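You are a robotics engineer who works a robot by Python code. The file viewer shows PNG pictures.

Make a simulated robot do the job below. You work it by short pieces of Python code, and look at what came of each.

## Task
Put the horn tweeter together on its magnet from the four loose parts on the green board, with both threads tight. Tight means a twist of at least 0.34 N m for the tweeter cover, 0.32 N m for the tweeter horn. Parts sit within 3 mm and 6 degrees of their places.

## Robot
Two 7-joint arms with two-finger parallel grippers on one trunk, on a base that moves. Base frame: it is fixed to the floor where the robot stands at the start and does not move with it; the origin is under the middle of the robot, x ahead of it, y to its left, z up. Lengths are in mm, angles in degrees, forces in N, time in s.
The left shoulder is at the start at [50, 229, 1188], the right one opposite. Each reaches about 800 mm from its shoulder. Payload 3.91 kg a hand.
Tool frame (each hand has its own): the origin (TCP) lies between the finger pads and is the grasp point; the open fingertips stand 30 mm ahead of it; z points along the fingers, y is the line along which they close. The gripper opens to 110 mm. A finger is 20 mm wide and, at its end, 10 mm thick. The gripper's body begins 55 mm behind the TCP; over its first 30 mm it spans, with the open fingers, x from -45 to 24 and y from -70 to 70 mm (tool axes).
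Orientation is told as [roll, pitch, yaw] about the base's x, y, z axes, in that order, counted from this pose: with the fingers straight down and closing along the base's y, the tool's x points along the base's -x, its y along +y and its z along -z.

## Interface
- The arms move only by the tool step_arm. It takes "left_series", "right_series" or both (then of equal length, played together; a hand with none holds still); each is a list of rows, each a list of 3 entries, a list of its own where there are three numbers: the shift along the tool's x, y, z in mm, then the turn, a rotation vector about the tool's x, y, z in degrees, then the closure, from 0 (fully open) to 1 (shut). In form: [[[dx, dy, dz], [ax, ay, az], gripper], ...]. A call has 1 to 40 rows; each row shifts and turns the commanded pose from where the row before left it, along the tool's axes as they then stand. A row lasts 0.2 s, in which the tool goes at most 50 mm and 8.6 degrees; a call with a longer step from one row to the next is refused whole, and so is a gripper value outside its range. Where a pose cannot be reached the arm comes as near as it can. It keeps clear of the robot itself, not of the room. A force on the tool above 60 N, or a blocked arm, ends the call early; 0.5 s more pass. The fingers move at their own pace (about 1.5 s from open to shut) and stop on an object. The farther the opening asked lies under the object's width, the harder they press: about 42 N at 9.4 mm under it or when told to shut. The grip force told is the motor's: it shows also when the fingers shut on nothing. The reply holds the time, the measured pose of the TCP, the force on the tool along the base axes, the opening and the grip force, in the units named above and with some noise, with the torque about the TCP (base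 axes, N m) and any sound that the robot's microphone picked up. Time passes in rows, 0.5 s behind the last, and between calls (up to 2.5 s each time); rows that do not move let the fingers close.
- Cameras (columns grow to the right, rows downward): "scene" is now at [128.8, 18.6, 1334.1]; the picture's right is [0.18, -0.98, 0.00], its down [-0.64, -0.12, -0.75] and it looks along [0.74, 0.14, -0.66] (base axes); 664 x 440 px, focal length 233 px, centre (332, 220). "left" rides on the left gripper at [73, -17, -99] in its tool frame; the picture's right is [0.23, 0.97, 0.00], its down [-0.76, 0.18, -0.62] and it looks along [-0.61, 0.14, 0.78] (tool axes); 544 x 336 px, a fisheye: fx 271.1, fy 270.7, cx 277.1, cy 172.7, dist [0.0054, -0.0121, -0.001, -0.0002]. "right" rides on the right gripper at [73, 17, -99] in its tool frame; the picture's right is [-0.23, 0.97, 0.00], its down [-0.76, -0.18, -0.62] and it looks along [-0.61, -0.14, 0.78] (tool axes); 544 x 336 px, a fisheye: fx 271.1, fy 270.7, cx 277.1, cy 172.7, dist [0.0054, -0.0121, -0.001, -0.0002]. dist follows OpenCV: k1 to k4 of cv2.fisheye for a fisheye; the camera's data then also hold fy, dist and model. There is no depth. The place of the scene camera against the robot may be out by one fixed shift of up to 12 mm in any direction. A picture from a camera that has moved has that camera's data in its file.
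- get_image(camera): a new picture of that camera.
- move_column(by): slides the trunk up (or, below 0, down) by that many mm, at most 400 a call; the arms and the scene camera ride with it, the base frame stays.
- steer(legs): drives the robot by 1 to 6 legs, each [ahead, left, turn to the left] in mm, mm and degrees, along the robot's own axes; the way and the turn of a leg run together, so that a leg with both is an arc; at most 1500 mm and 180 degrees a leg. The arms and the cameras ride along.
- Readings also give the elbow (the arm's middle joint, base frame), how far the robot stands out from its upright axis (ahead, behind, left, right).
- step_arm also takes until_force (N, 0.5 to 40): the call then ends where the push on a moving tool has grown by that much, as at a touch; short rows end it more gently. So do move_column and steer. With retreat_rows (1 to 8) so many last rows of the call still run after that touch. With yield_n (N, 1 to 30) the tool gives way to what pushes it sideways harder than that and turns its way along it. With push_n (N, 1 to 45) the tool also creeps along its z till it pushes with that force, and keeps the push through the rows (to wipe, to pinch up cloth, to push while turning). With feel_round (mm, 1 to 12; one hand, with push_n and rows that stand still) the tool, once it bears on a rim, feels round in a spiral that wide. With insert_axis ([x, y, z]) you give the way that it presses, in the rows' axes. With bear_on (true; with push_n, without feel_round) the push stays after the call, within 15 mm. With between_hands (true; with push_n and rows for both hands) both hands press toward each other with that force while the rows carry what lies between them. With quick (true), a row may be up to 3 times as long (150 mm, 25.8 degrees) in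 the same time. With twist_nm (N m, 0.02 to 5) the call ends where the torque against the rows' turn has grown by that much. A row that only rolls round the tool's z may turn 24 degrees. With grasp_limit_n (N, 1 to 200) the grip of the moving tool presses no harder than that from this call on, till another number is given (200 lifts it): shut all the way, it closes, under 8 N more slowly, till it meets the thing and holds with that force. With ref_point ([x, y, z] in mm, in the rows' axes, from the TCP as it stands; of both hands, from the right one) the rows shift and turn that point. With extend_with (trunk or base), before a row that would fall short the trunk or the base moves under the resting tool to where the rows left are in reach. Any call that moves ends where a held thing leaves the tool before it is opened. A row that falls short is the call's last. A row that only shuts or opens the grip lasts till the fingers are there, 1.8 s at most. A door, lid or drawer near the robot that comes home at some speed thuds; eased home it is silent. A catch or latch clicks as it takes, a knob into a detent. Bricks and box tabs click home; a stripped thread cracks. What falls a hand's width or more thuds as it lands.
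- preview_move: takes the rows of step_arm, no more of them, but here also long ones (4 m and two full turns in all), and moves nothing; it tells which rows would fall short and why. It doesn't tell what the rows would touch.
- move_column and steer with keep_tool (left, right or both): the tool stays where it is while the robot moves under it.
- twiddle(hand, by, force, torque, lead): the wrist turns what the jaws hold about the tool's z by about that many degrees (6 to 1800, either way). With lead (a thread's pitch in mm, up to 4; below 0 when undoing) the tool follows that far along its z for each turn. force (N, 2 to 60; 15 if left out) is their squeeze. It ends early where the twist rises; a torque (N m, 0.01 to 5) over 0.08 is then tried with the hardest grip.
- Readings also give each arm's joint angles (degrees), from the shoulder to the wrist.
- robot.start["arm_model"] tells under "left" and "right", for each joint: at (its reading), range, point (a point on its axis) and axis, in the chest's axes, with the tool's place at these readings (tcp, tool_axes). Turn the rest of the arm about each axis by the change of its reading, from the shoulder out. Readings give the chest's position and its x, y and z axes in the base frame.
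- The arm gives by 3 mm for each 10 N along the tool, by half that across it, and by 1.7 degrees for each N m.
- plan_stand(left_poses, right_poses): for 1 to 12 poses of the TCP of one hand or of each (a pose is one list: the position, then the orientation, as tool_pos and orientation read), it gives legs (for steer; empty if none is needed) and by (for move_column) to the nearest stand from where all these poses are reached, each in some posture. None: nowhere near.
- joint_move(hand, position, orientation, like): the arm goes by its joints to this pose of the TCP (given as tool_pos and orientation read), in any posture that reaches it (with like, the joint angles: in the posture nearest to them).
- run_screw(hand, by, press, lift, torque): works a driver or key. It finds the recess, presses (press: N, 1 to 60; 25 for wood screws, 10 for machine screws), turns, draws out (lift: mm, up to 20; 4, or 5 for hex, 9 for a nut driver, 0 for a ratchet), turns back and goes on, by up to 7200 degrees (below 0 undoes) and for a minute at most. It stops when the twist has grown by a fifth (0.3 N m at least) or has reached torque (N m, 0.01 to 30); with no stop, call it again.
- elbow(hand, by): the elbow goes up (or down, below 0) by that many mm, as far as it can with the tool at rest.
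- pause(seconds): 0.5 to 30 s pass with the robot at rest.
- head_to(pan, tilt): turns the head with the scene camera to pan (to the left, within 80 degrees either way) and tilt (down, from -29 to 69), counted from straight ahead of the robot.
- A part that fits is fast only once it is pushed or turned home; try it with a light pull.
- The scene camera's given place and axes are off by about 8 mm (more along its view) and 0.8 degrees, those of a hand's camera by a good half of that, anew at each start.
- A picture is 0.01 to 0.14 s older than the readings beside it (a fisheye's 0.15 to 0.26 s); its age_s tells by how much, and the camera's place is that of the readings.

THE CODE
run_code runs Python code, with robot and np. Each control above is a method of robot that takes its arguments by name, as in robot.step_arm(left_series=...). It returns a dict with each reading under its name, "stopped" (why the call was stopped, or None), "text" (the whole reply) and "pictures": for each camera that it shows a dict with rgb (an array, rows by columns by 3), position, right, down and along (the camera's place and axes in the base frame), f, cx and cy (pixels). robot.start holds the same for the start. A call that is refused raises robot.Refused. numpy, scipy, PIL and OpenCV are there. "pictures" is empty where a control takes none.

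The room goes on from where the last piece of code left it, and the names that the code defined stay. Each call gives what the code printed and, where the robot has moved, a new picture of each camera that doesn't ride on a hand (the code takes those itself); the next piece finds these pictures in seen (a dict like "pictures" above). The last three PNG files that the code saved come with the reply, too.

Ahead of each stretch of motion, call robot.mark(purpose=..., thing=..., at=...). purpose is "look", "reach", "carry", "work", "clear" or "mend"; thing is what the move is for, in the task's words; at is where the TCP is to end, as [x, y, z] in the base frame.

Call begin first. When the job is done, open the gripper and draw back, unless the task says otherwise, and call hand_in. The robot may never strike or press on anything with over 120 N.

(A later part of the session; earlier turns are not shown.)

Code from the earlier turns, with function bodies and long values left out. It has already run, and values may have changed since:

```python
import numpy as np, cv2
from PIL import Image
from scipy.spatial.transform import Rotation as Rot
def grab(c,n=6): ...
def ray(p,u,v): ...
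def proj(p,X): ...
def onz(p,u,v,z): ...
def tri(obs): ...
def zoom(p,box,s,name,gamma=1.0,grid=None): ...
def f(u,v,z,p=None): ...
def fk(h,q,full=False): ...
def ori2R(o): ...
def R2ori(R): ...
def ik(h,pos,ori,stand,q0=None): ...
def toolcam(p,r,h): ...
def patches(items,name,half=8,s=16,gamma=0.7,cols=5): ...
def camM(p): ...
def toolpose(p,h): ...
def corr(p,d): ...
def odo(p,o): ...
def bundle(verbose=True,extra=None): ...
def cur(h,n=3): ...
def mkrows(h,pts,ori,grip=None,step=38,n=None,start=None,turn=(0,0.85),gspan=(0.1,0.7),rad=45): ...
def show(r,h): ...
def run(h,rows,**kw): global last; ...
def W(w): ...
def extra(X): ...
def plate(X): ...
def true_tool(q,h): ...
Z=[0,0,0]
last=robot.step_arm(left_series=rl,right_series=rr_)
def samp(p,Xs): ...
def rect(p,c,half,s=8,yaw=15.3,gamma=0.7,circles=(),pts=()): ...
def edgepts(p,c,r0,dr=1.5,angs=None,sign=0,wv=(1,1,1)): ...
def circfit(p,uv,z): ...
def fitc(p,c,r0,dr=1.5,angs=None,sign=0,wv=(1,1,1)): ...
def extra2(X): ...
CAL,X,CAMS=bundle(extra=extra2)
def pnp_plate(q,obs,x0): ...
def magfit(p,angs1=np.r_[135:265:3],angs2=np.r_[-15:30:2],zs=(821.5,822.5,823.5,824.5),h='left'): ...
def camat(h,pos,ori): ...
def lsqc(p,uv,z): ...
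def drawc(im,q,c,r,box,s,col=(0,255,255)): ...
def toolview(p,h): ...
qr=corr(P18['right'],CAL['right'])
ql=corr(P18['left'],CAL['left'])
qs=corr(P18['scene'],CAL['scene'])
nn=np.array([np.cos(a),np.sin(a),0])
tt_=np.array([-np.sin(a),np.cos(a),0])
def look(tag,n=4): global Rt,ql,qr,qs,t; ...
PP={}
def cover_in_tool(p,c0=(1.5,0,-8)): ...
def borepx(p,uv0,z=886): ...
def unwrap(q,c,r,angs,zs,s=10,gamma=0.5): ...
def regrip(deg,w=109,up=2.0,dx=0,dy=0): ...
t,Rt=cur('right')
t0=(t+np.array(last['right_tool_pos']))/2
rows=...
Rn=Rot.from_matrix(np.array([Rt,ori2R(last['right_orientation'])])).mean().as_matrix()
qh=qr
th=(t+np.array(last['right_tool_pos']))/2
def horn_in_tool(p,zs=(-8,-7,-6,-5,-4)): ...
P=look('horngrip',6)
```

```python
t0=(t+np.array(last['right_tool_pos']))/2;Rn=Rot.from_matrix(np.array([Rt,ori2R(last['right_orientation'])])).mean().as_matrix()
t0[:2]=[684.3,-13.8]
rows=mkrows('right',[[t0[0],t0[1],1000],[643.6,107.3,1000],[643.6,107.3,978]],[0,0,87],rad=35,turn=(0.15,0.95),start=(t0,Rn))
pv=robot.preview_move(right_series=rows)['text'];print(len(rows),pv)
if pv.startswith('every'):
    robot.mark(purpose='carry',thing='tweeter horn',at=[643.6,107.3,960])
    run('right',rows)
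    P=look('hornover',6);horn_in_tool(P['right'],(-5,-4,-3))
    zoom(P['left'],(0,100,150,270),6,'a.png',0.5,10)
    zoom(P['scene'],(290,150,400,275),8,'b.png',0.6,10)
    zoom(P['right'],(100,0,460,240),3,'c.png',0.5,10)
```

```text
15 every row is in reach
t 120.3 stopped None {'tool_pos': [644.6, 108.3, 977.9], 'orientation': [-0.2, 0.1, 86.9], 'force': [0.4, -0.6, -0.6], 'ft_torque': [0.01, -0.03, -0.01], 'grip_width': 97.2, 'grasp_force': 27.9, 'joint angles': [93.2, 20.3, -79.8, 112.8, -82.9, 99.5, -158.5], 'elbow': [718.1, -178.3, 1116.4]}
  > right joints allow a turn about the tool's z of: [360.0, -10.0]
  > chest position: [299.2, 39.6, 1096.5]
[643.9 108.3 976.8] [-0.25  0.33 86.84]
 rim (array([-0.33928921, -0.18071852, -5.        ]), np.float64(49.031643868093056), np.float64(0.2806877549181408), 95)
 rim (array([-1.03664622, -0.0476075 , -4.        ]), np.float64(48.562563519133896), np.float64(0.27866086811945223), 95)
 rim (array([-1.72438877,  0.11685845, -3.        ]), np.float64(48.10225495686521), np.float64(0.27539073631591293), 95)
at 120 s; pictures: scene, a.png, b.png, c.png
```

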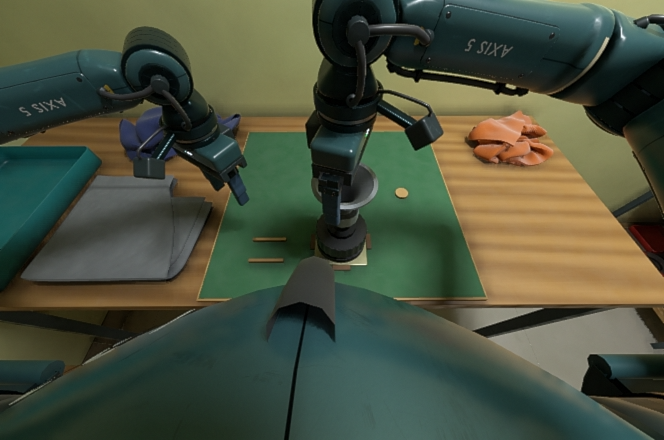

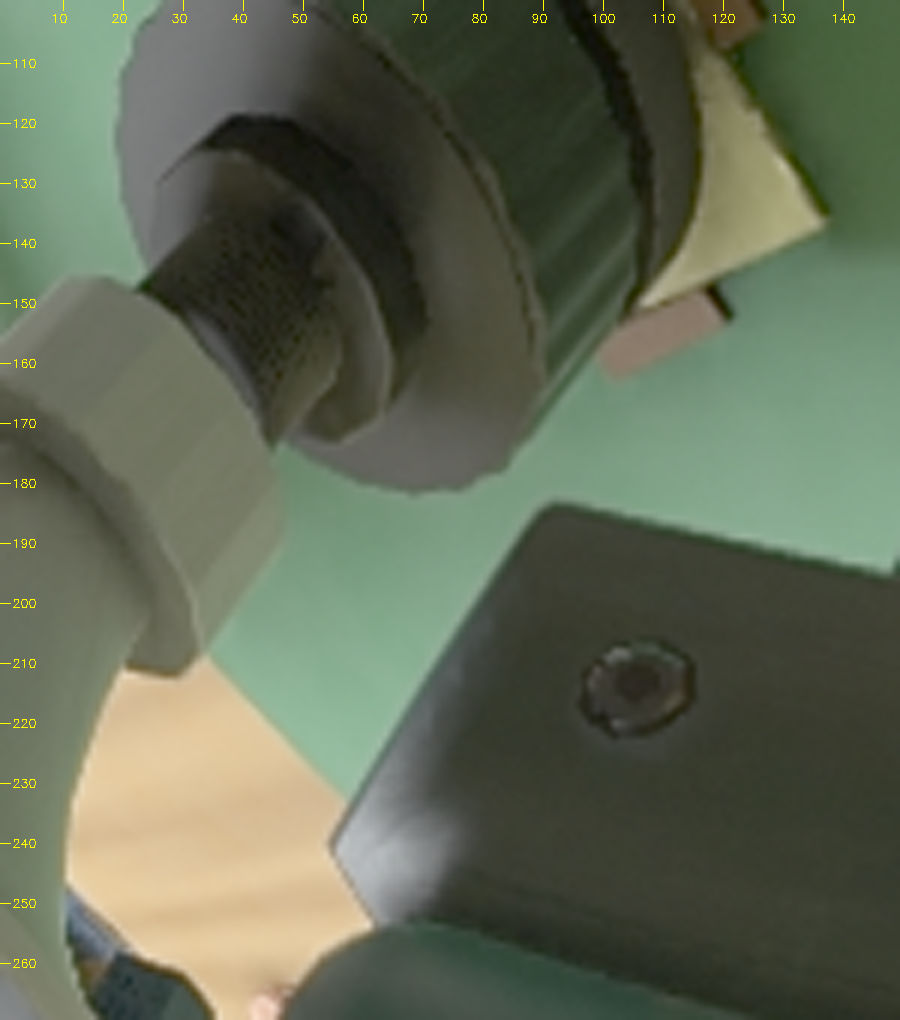

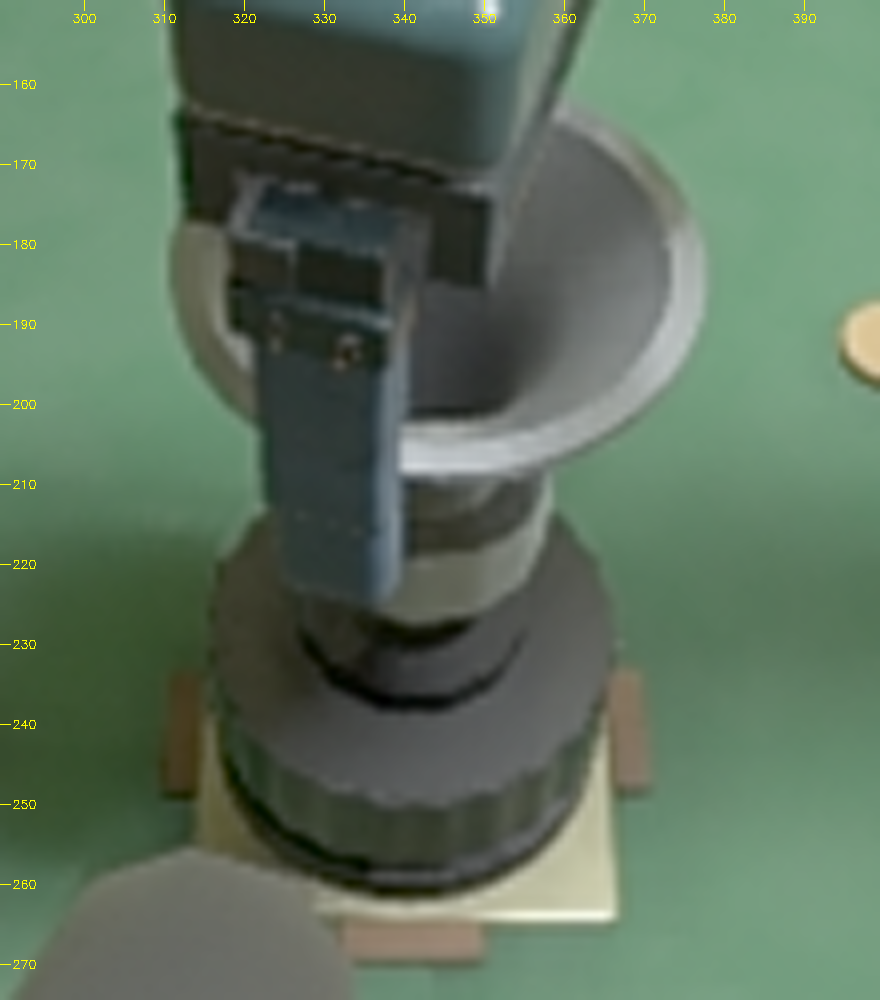

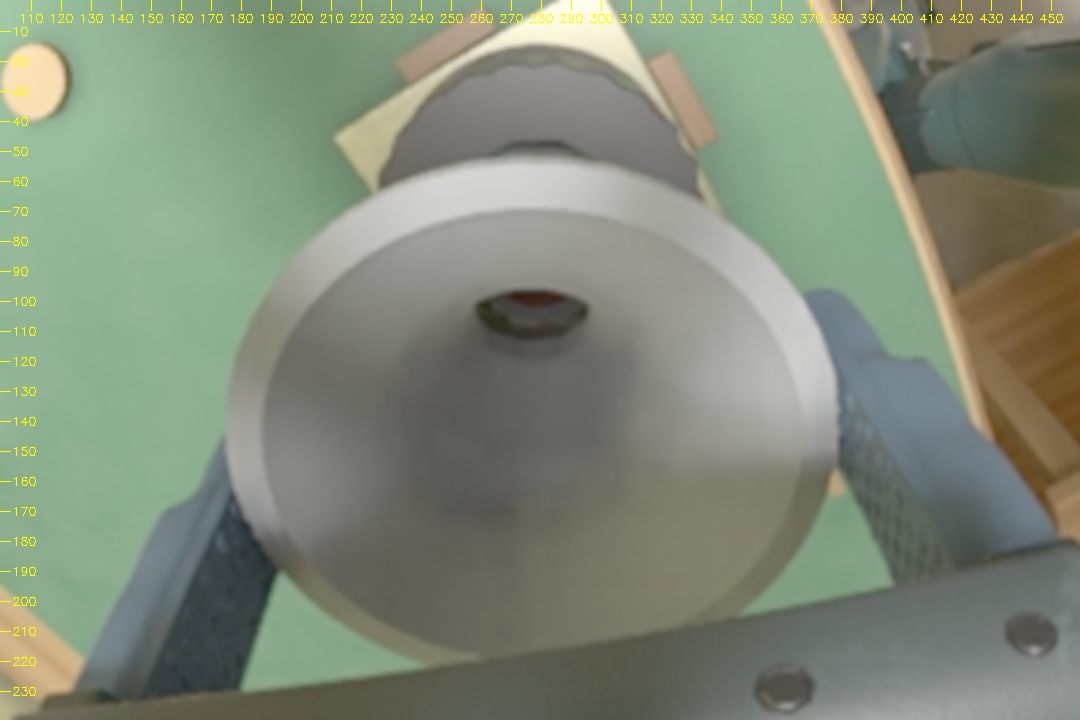

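```python
def vplane(q,c,half,z0,z1,s=6,gamma=0.5,marks=()):
    d=np.array([c[0],c[1],0])-q['position'];d[2]=0;d/=np.linalg.norm(d);e=np.array([d[1],-d[0],0])
    us=(np.arange(2*half*s)+.5)/s-half;zs=z1-np.arange((z1-z0)*s)/s
    U,Zs=np.meshgrid(us,zs);Xs=np.array([c[0],c[1],0])+U.reshape(-1,1)*e+Zs.reshape(-1,1)*np.array([0,0,1])
    uv=proj(q,Xs).astype(np.float32).reshape(len(zs),len(us),2)
    im=cv2.remap(q['rgb'].astype(np.float32),uv[:,:,0],uv[:,:,1],cv2.INTER_CUBIC);im=((np.clip(im,0,255)/255)**gamma*255).astype(np.uint8)
    for m in marks:
        x=int(round((m+half)*s));im[::4,x]=(255,0,255)
    for z in range((z0//10+1)*10,z1,10): cv2.putText(im,'-'+str(z),(0,int((z1-z)*s)+4),0,0.4,(255,255,0),1)
    print('right is',np.round(e,2))
    return im
cl=fitc(dict(ql,rgb=PP['horngrip']['left']['rgb']),onz(ql,31.2,163.5,881),11.7,2,sign=1)[0];print(cl)
cs=lsqc(qs,edgepts(qs,np.array([644,108,846]),48.8,3,np.r_[75:315:2]),846.5);print(cs)
Image.fromarray(np.hstack([vplane(ql,cl,50,830,970,marks=[-26,-16.5,0,16.5,26]),vplane(qs,cs,55,830,970,marks=[-49,-26,0,26,49])])).save('a.png')
qt=toolview(P['right'],'right')
Image.fromarray(np.hstack([rect(qt,[0.7,-0.2,-98],25,12,yaw=0,gamma=0.6,circles=[11.7,16.5]),rect(qt,[0.7,-0.2,-131],60,5,yaw=0,gamma=0.6,circles=[49])])).save('b.png')
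for z in [-130,-131,-132]: print(lsqc(qt,edgepts(qt,np.array([0,0,-131]),49,2.5,np.r_[108:140:2,235:268:2],sign=1),z),lsqc(qt,edgepts(qt,np.array([0,0,-131]),49,2,np.r_[108:268:2]),z))
c=onz(qr,210.6,46,794);print(c-51.8*(nn-tt_))
```

```text
[643.60576449 106.76231637 881.        ]
[643.92 108.13 846.5   48.77   0.94]
right is [-0.94 -0.33  0.  ]
right is [ 0.19 -0.98  0.  ]
[  -3.43    0.9  -130.     47.3     1.19] [   0.72    0.79 -130.     49.1     1.31]
[  -3.13    0.83 -131.     47.51    1.2 ] [   1.04    0.72 -131.     49.31    1.32]
[  -2.84    0.75 -132.     47.71    1.2 ] [   1.36    0.64 -132.     49.52    1.33]
[643.13631639 107.18990274 794.        ]
at 120 s; pictures: a.png, b.png
```

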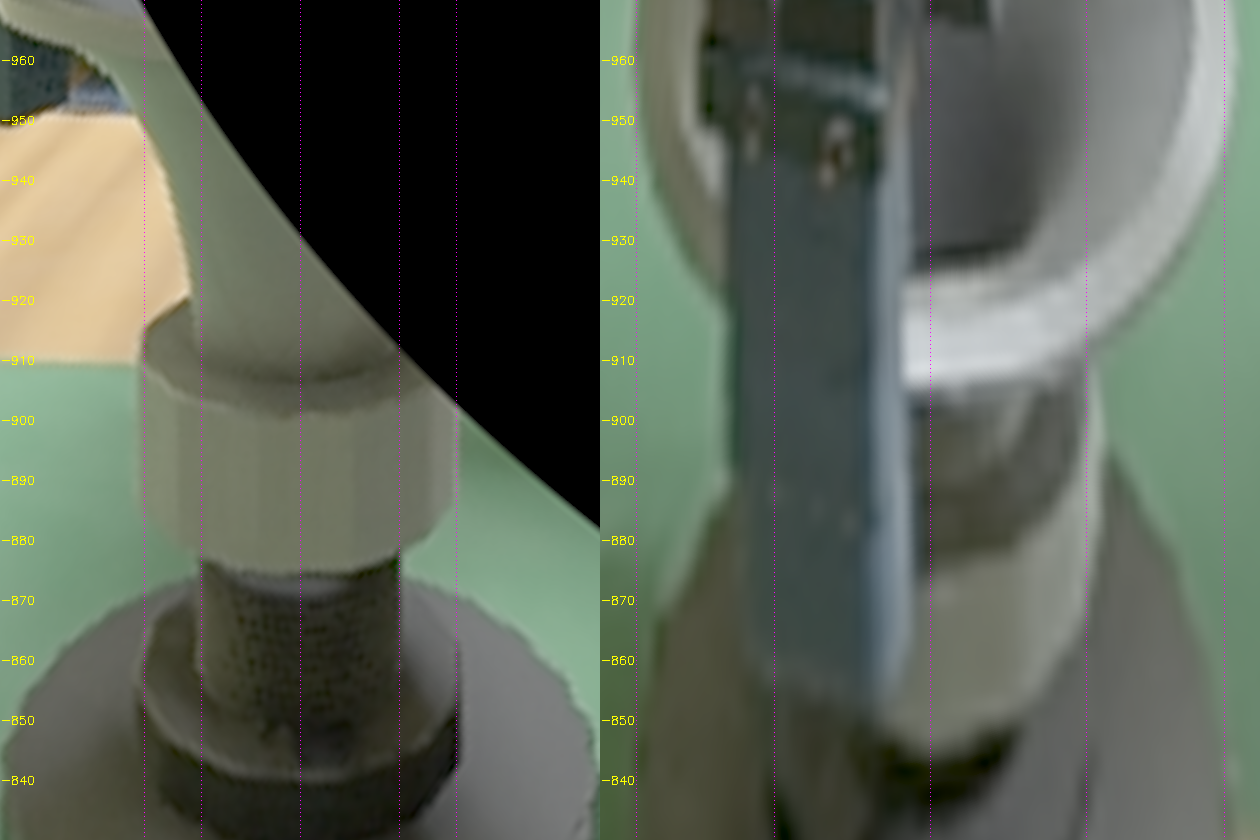

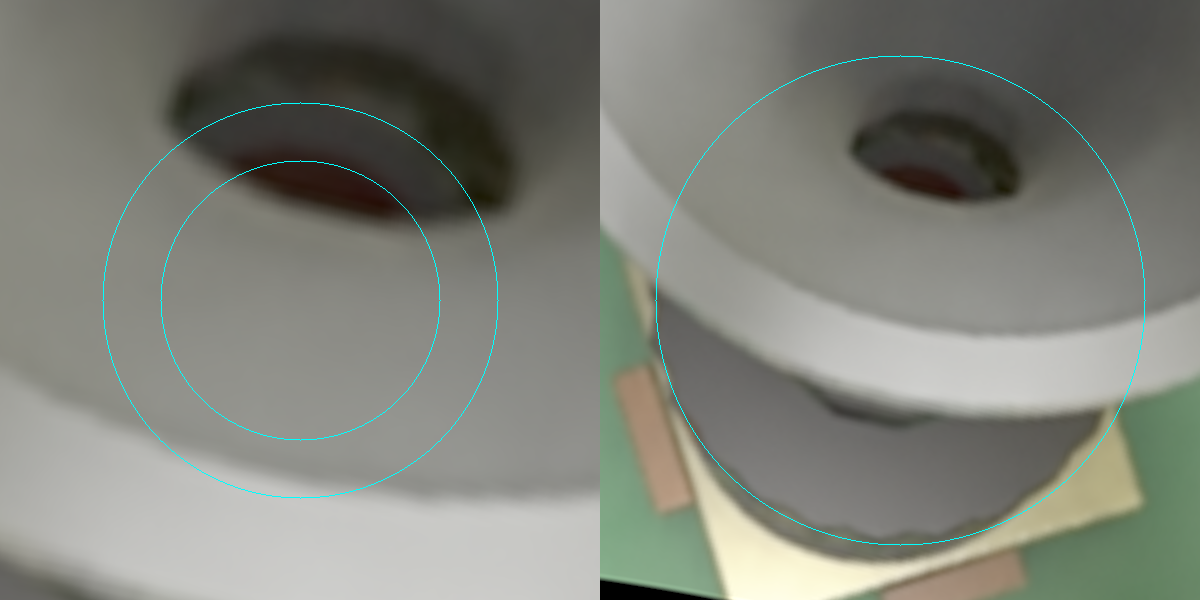

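```python
Rn=Rot.from_matrix(np.array([Rt,ori2R(last['right_orientation'])])).mean().as_matrix()
rows=mkrows('right',[t+[-0.4,0.5,-2]],[0,0,87],n=2,start=(t,Rn))+[[[0,0,2],Z,1.0]]*3+[[[0,0,1.4],Z,1.0]]*16
run('right',rows,until_force=4)
P=look('hornset',6)
def sideviews():
    Image.fromarray(np.hstack([vplane(dict(QL,rgb=P['left']['rgb']),cl,50,830,970,marks=[-26,-16.5,0,16.5,26]),vplane(qs,cs,55,830,970,marks=[-49,-26,0,26,49])])).save('a.png')
    zoom(P['right'],(100,0,460,240),3,'c.png',0.5,10)
QL=corr(PP['hornover']['left'],CAL['left'])
sideviews()
```

```text
t 123.7 stopped stopped in row 15 (right hand): the force on the tool changed by as much as was asked; the commanded pose now lies on the row's line, as far along as the tool got {'tool_pos': [642.6, 108.8, 958.6], 'orientation': [0.0, 0.1, 86.7], 'force': [1.1, 0.0, 0.5], 'ft_torque': [0.07, 0.14, 0.01], 'grip_width': 97.0, 'grasp_force': 27.1, 'joint angles': [91.3, 20.5, -81.5, 113.5, -85.2, 97.9, -158.4], 'elbow': [716.5, -177.7, 1106.8]}
  > right joints allow a turn about the tool's z of: [330.0, -10.0]
  > chest position: [299.2, 39.6, 1096.5]
  > stopped in row 15 (right hand): the force on the tool changed by as much as was asked; the commanded pose now lies on the row's line, as far along as the tool got
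[642.  108.9 957.4] [-0.01  0.2  86.84]
right is [-0.94 -0.33  0.  ]
right is [ 0.19 -0.98  0.  ]
at 124 s; pictures: scene, a.png, c.png
```

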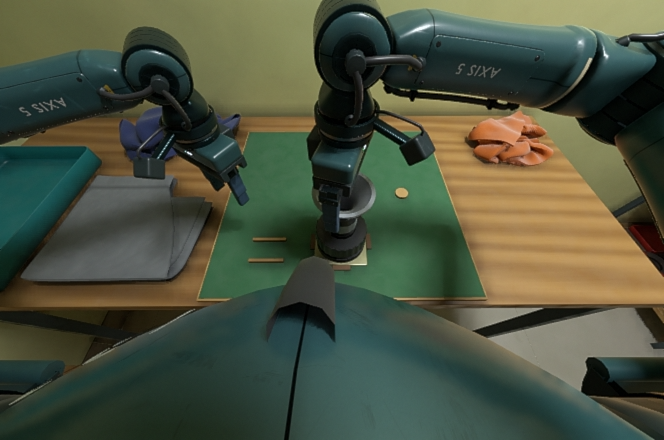

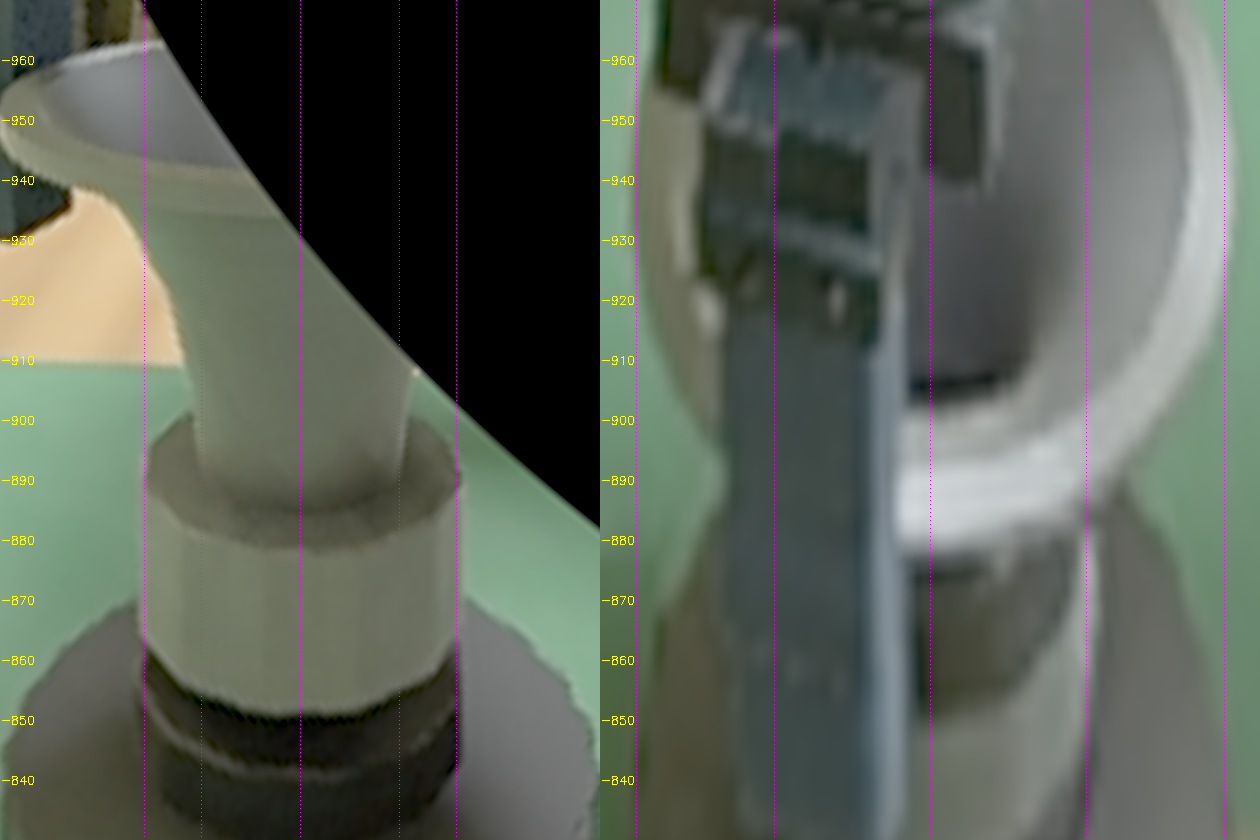

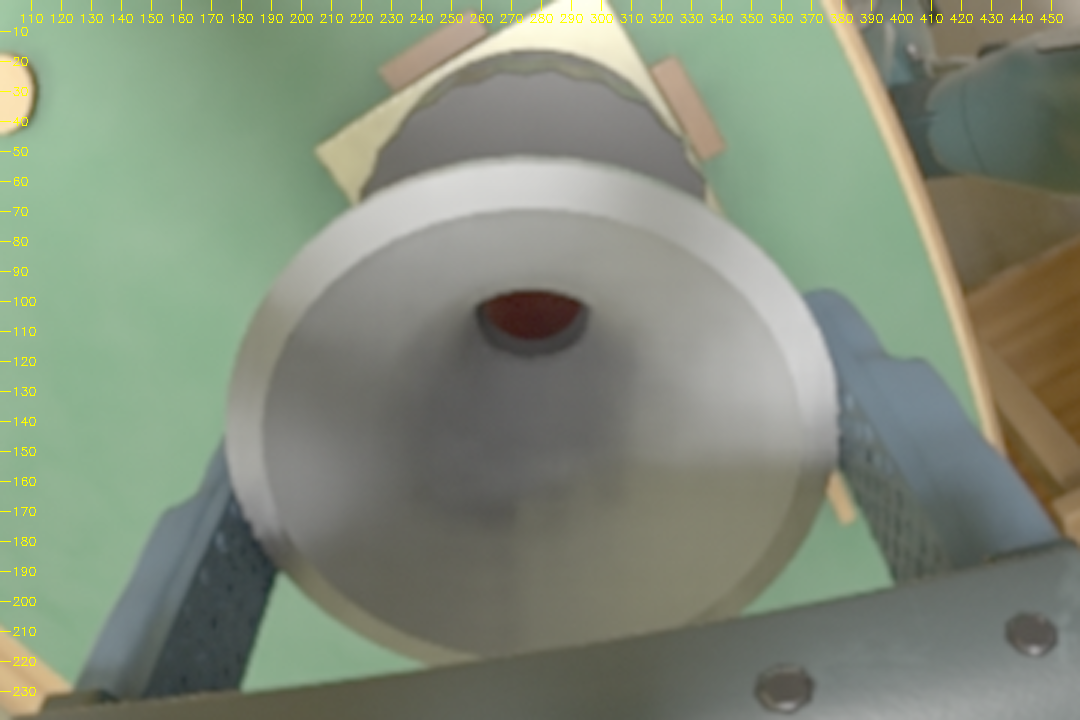

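```python
robot.mark(purpose='work',thing='tweeter horn',at=[643.3,107.6,950])
r=run('right',[[Z,[0,0,a_],1.0] for a_ in [4,8]+[10]*30+[8,5]],push_n=5,twist_nm=0.2,ref_point=[0.9,0,0])
P=look('hturn1',6);sideviews()
```

```text
t 130.9 stopped None {'tool_pos': [642.5, 107.3, 956.0], 'orientation': [0.1, 0.1, 122.1], 'force': [-0.3, 3.3, 5.3], 'ft_torque': [-0.07, 0.04, 0.09], 'grip_width': 97.0, 'grasp_force': 26.9, 'joint angles': [99.2, 21.3, -89.8, 113.8, -80.7, 89.8, 165.6], 'elbow': [713.2, -186.0, 1141.2]}
  > right joints allow a turn about the tool's z of: [60.0, -330.0]
  > chest position: [298.9, 39.8, 1096.6]
[642.3 108.3 956.2] [  0.07   0.11 121.96]
right is [-0.94 -0.33  0.  ]
right is [ 0.19 -0.98  0.  ]
at 131 s; pictures: scene, a.png, c.png
```

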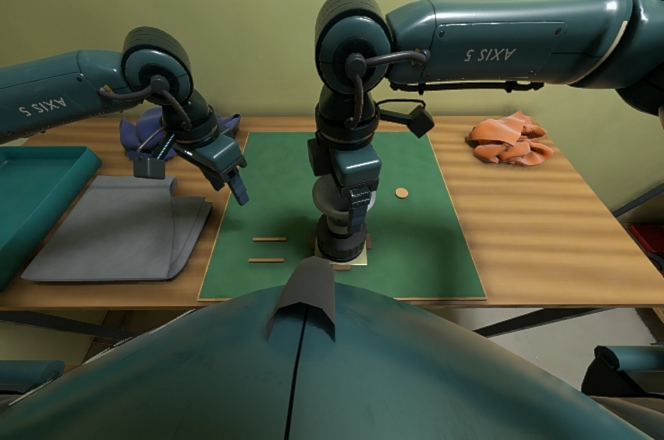

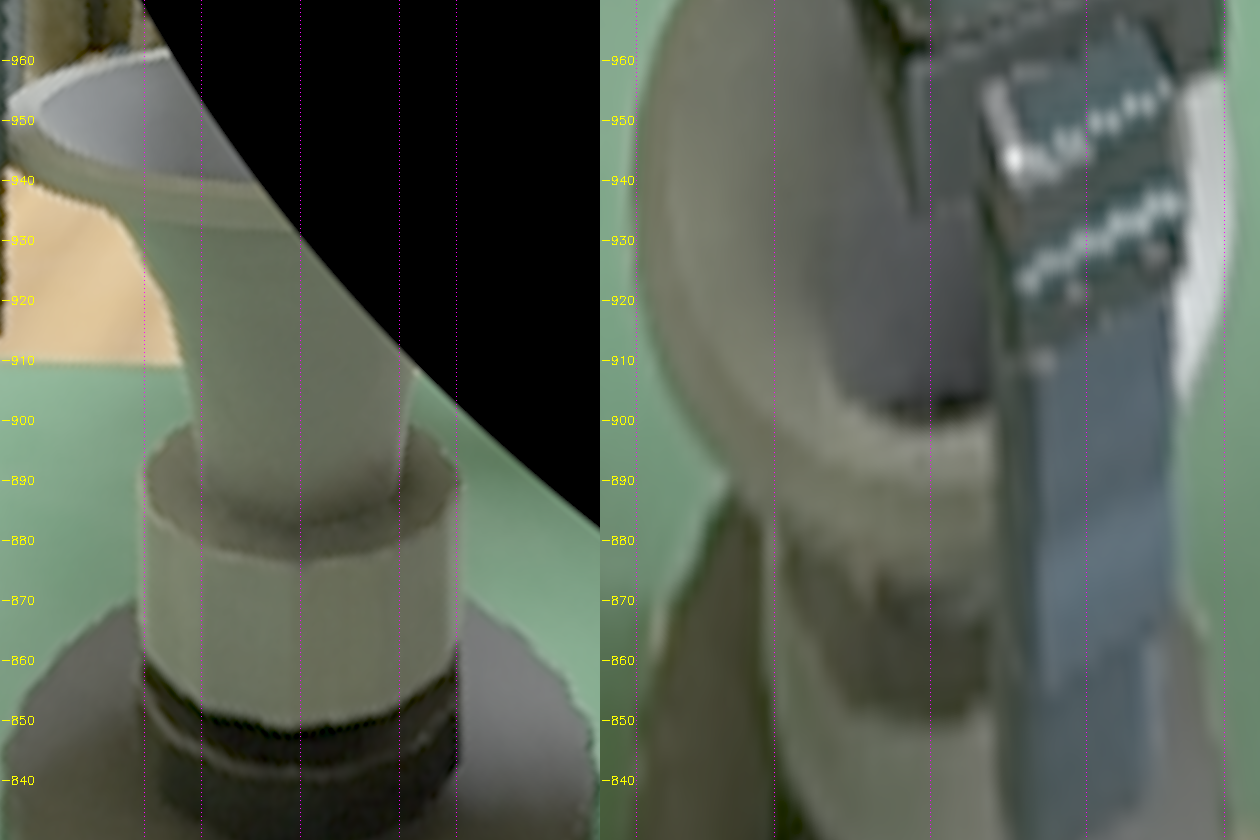

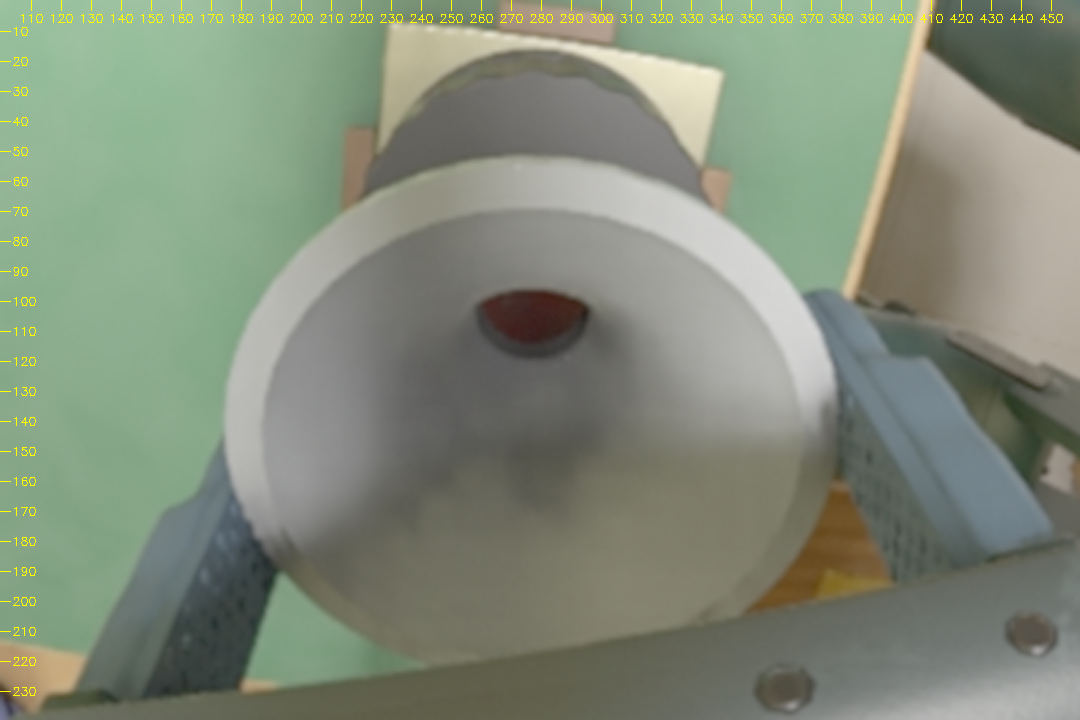

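```python
stroke=[[Z,[0,0,a_],1.0] for a_ in [4,8]+[10]*30+[8,5]]
r=regrip(325,up=2.0,dy=-0.5)
if r['stopped'] is None:
    r=run('right',stroke,push_n=5,twist_nm=0.2)
P=look('hturn2',6);sideviews()
```

```text
t 135.9 stopped None {'tool_pos': [642.8, 108.6, 956.9], 'orientation': [0.1, 0.0, 87.3], 'force': [-0.3, 0.5, -0.7], 'mean force': [-0.44, 0.02, 0.0], 'ft_torque': [0.0, -0.02, 0.01], 'grip_width': 97.1, 'grasp_force': 27.5, 'joint angles': [88.4, 20.3, -79.0, 113.7, -87.0, 100.1, -158.8], 'elbow': [720.7, -177.8, 1092.8]}
  > right joints allow a turn about the tool's z of: [330.0, -10.0]
  > chest position: [299.2, 39.6, 1096.9]
t 143.2 stopped None {'tool_pos': [642.1, 108.3, 956.3], 'orientation': [0.1, 0.0, 122.3], 'force': [-2.2, -2.1, 5.1], 'ft_torque': [-0.04, 0.02, 0.05], 'grip_width': 97.0, 'grasp_force': 27.2, 'joint angles': [93.0, 21.0, -84.0, 113.7, -84.5, 95.3, 165.9], 'elbow': [718.3, -178.7, 1113.7]}
  > right joints allow a turn about the tool's z of: [0.0, -330.0]
  > chest position: [299.2, 39.9, 1098.2]
[642.4 107.8 953.9] [  0.05  -0.05 122.28]
right is [-0.94 -0.33  0.  ]
right is [ 0.19 -0.98  0.  ]
at 143 s; pictures: scene, a.png, c.png
```

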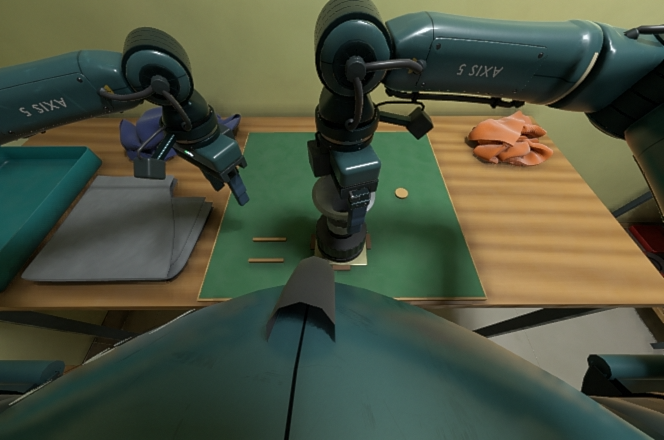

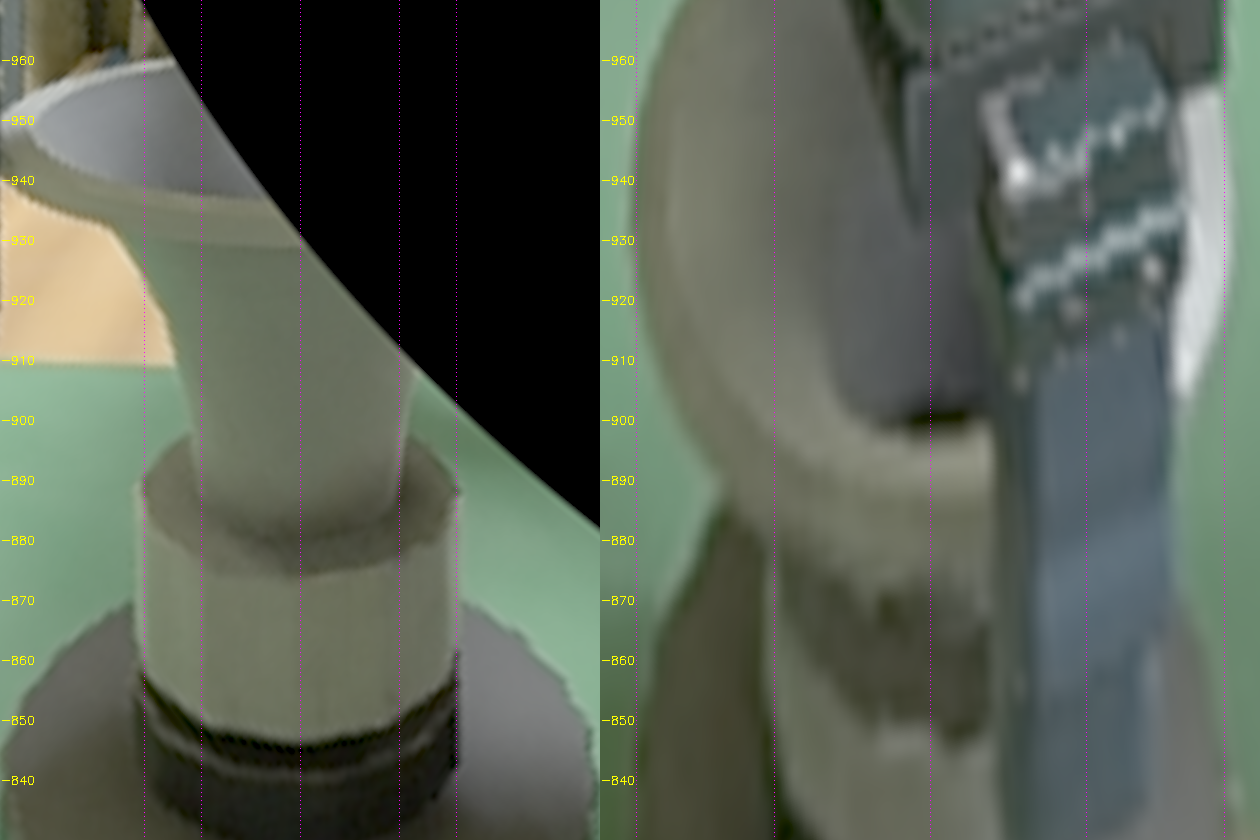

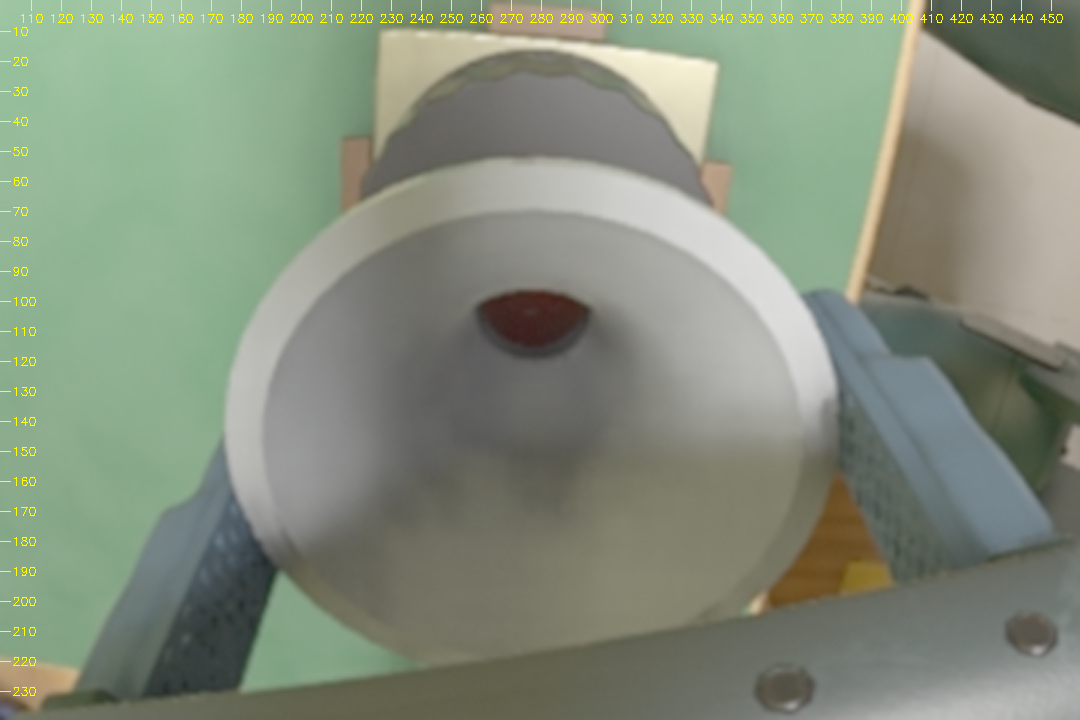

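```python
stroke=[[Z,[0,0,a_],1.0] for a_ in [4]+[8.3]*38+[5.6]]
r=regrip(325,up=2.0,dx=0.4,dy=0.3)
if r['stopped'] is None:
    r=run('right',stroke,push_n=5,twist_nm=0.19)
P=look('hturn3',6);sideviews()
```

```text
t 148.4 stopped None {'tool_pos': [642.4, 107.1, 952.9], 'orientation': [0.0, 0.0, 87.1], 'force': [0.1, 0.0, 0.7], 'mean force': [-0.23, 0.13, -0.06], 'ft_torque': [-0.01, -0.01, -0.02], 'grip_width': 96.7, 'grasp_force': 28.3, 'joint angles': [88.9, 20.7, -80.5, 114.0, -87.4, 98.6, -158.7], 'elbow': [718.5, -183.6, 1097.4]}
  > right joints allow a turn about the tool's z of: [330.0, -10.0]
  > chest position: [299.4, 40.4, 1099.3]
t 156.8 stopped None {'tool_pos': [642.3, 107.7, 951.7], 'orientation': [0.0, -0.1, 122.1], 'force': [0.3, 0.1, 4.2], 'ft_torque': [0.0, 0.04, 0.04], 'grip_width': 96.7, 'grasp_force': 28.7, 'joint angles': [92.7, 21.2, -84.7, 114.1, -85.2, 94.6, 166.0], 'elbow': [716.7, -183.1, 1113.2]}
  > right joints allow a turn about the tool's z of: [0.0, -330.0]
  > chest position: [299.2, 40.3, 1099.3]
[643.  106.9 951. ] [ -0.09   0.02 122.22]
right is [-0.94 -0.33  0.  ]
right is [ 0.19 -0.98  0.  ]
at 157 s; pictures: scene, a.png, c.png
```

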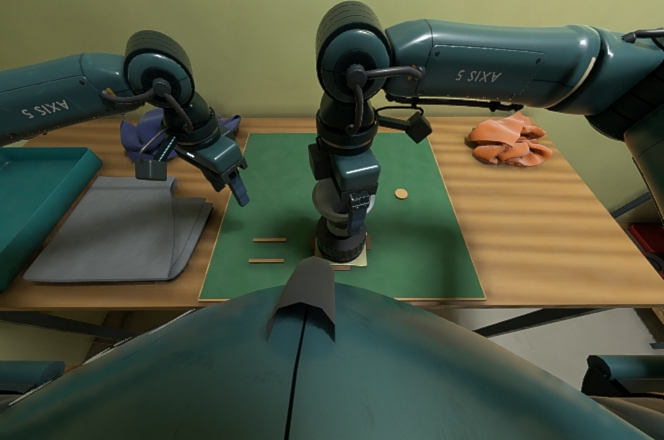

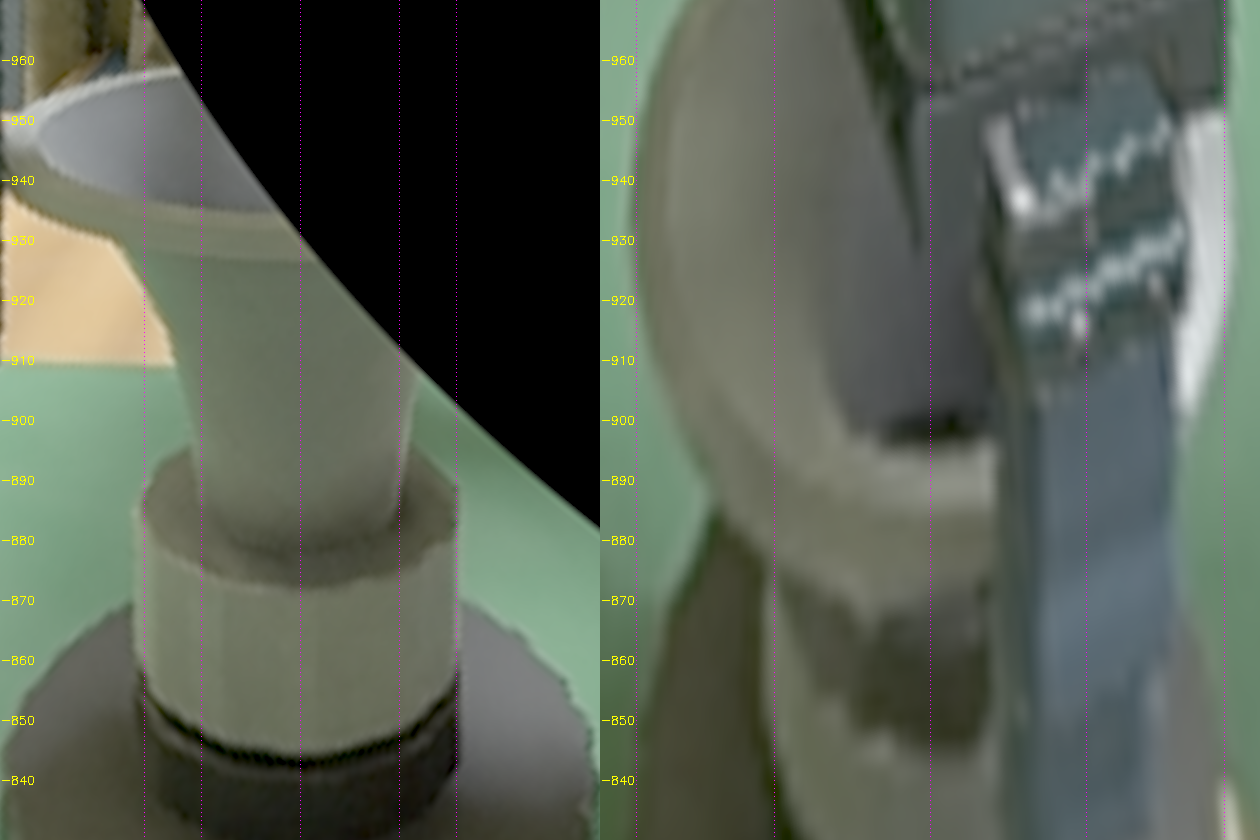

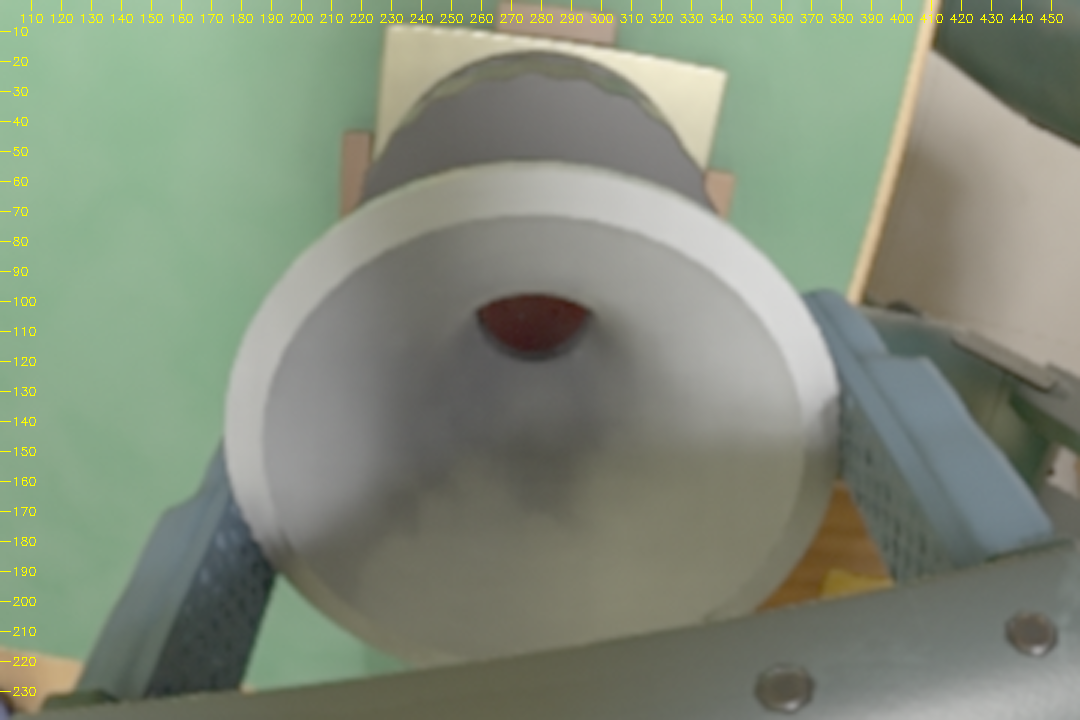

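```python
r=regrip(325,up=2.0)
if r['stopped'] is None:
    r=run('right',[[Z,[0,0,a_],1.0] for a_ in [3]+[6]*39],push_n=5,twist_nm=0.19)
    if r['stopped'] is None and abs(r['right_ft_torque'][2])<0.13:
        r=run('right',[[Z,[0,0,5.8],1.0]]*15,push_n=5,twist_nm=0.14)
P=look('hturn4',6);sideviews()
```

```text
t 161.9 stopped None {'tool_pos': [642.7, 107.7, 951.3], 'orientation': [0.1, 0.0, 87.3], 'force': [0.7, 0.4, -0.2], 'mean force': [0.02, 0.06, 0.18], 'ft_torque': [0.0, -0.02, 0.01], 'grip_width': 95.8, 'grasp_force': 28.4, 'joint angles': [87.1, 20.4, -79.3, 113.9, -88.4, 99.9, -159.0], 'elbow': [716.1, -176.3, 1088.9]}
  > right joints allow a turn about the tool's z of: [330.0, -10.0]
  > chest position: [299.6, 39.1, 1100.6]
t 170.3 stopped None {'tool_pos': [642.1, 106.6, 951.1], 'orientation': [0.2, 0.0, -149.6], 'force': [1.0, -1.4, 5.1], 'ft_torque': [-0.04, 0.07, 0.09], 'grip_width': 95.7, 'grasp_force': 27.7, 'joint angles': [88.1, 20.6, -80.6, 114.2, -88.1, 98.9, 78.1], 'elbow': [718.3, -179.1, 1094.3]}
  > right joints allow a turn about the tool's z of: [90.0, -250.0]
  > chest position: [299.4, 39.0, 1100.6]
t 173.7 stopped None {'tool_pos': [642.2, 107.1, 950.6], 'orientation': [0.0, 0.1, 123.5], 'force': [0.3, -1.0, 4.9], 'ft_torque': [-0.02, 0.02, 0.08], 'grip_width': 95.7, 'grasp_force': 28.1, 'joint angles': [88.6, 20.6, -81.2, 114.0, -87.7, 98.2, 164.9], 'elbow': [718.4, -177.7, 1095.5]}
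  > right joints allow a turn about the tool's z of: [10.0, -330.0]
  > chest position: [299.5, 39.0, 1100.6]
[641.  107.8 949.2] [  0.14   0.07 123.55]
right is [-0.94 -0.33  0.  ]
right is [ 0.19 -0.98  0.  ]
at 174 s; pictures: scene, a.png, c.png
```

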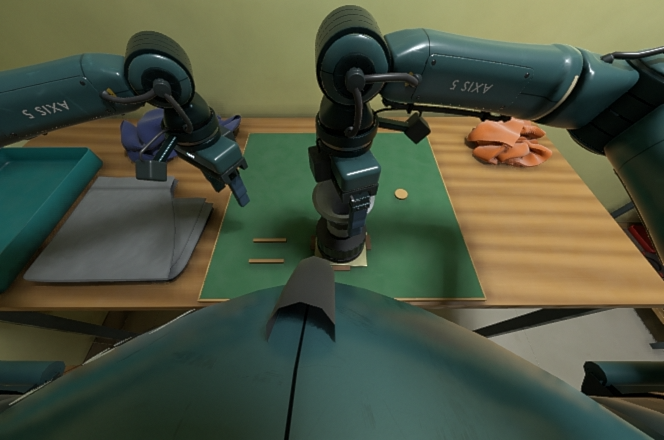

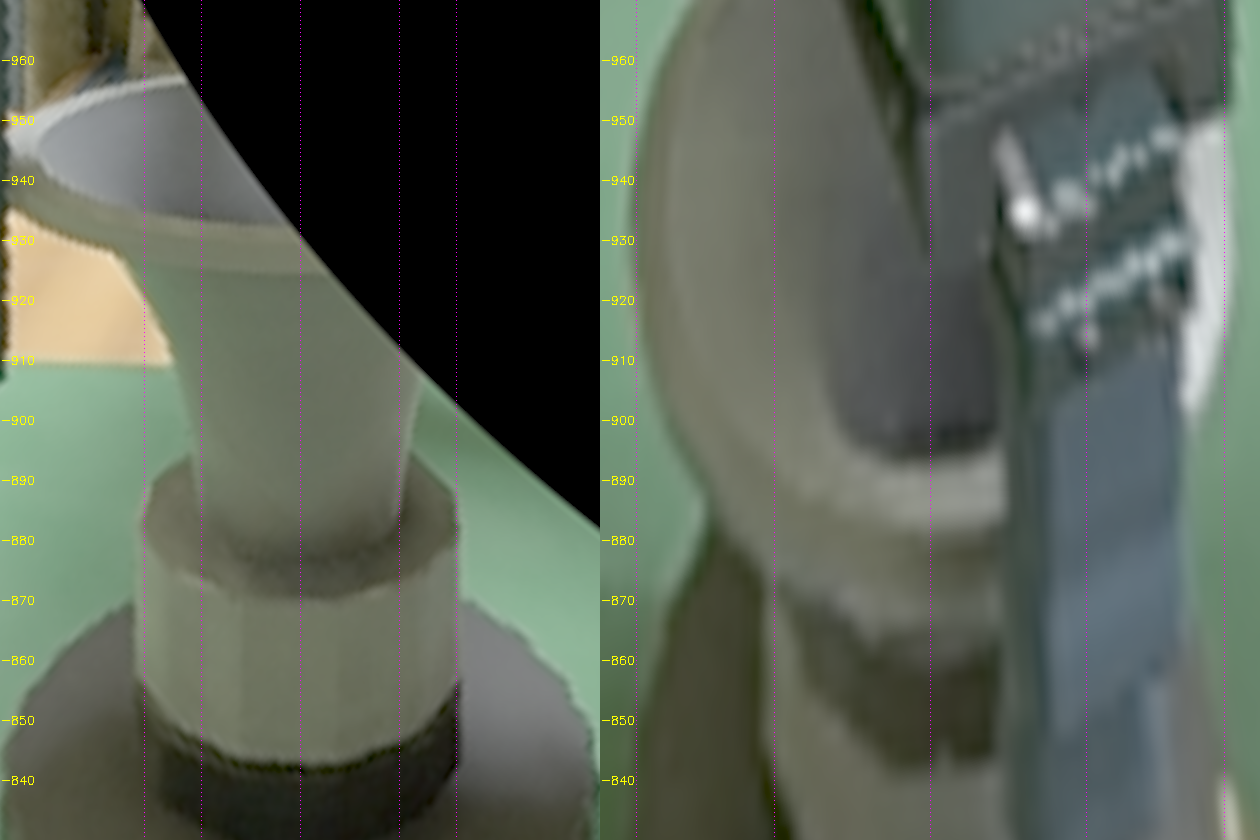

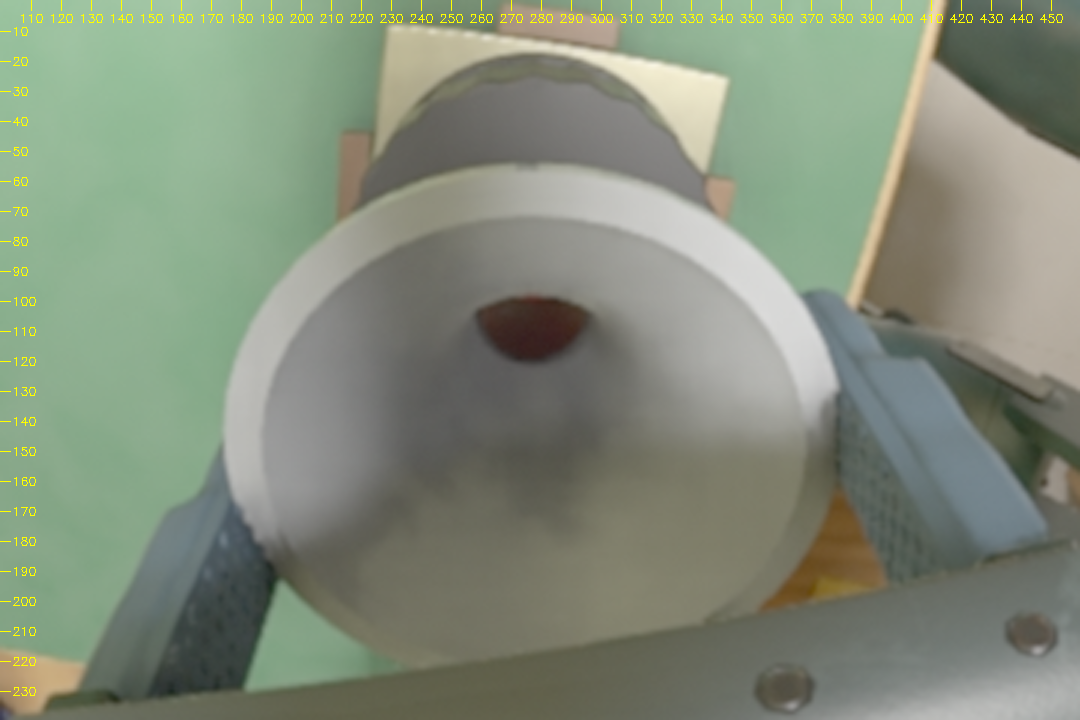

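```python
r=regrip(230,up=2.0)
if r['stopped'] is None:
    r=run('right',[[Z,[0,0,a_],1.0] for a_ in [3]+[5]*39],push_n=5,twist_nm=0.19)
P=look('hturn5',6);sideviews()
```

```text
t 178.1 stopped None {'tool_pos': [641.9, 106.7, 949.6], 'orientation': [-0.1, 0.0, -6.9], 'force': [-0.5, -0.9, -0.5], 'mean force': [0.11, 0.06, -0.02], 'ft_torque': [-0.01, 0.0, -0.01], 'grip_width': 95.9, 'grasp_force': 28.7, 'joint angles': [86.3, 20.4, -78.9, 114.2, -89.1, 100.4, -64.7], 'elbow': [719.7, -178.7, 1084.3]}
  > right joints allow a turn about the tool's z of: [240.0, -100.0]
  > chest position: [299.6, 39.1, 1100.6]
t 183.8 stopped stopped in row 26 (right hand): the torque grew by the amount asked; the commanded pose is now the measured one {'tool_pos': [643.0, 107.2, 947.6], 'orientation': [-0.2, 0.0, -127.9], 'force': [-0.1, -0.7, 0.4], 'ft_torque': [0.0, 0.05, -0.24], 'grip_width': 95.9, 'grasp_force': 28.4, 'joint angles': [86.4, 20.5, -79.1, 114.1, -89.2, 100.1, 56.3], 'elbow': [719.7, -178.7, 1084.3]}
  > right joints allow a turn about the tool's z of: [110.0, -220.0]
  > chest position: [299.6, 39.1, 1100.5]
  > stopped in row 26 (right hand): the torque grew by the amount asked; the commanded pose is now the measured one
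[643.5 108.9 948.1] [   0.08    0.07 -127.87]
right is [-0.94 -0.33  0.  ]
right is [ 0.19 -0.98  0.  ]
at 184 s; pictures: scene, a.png, c.png
```

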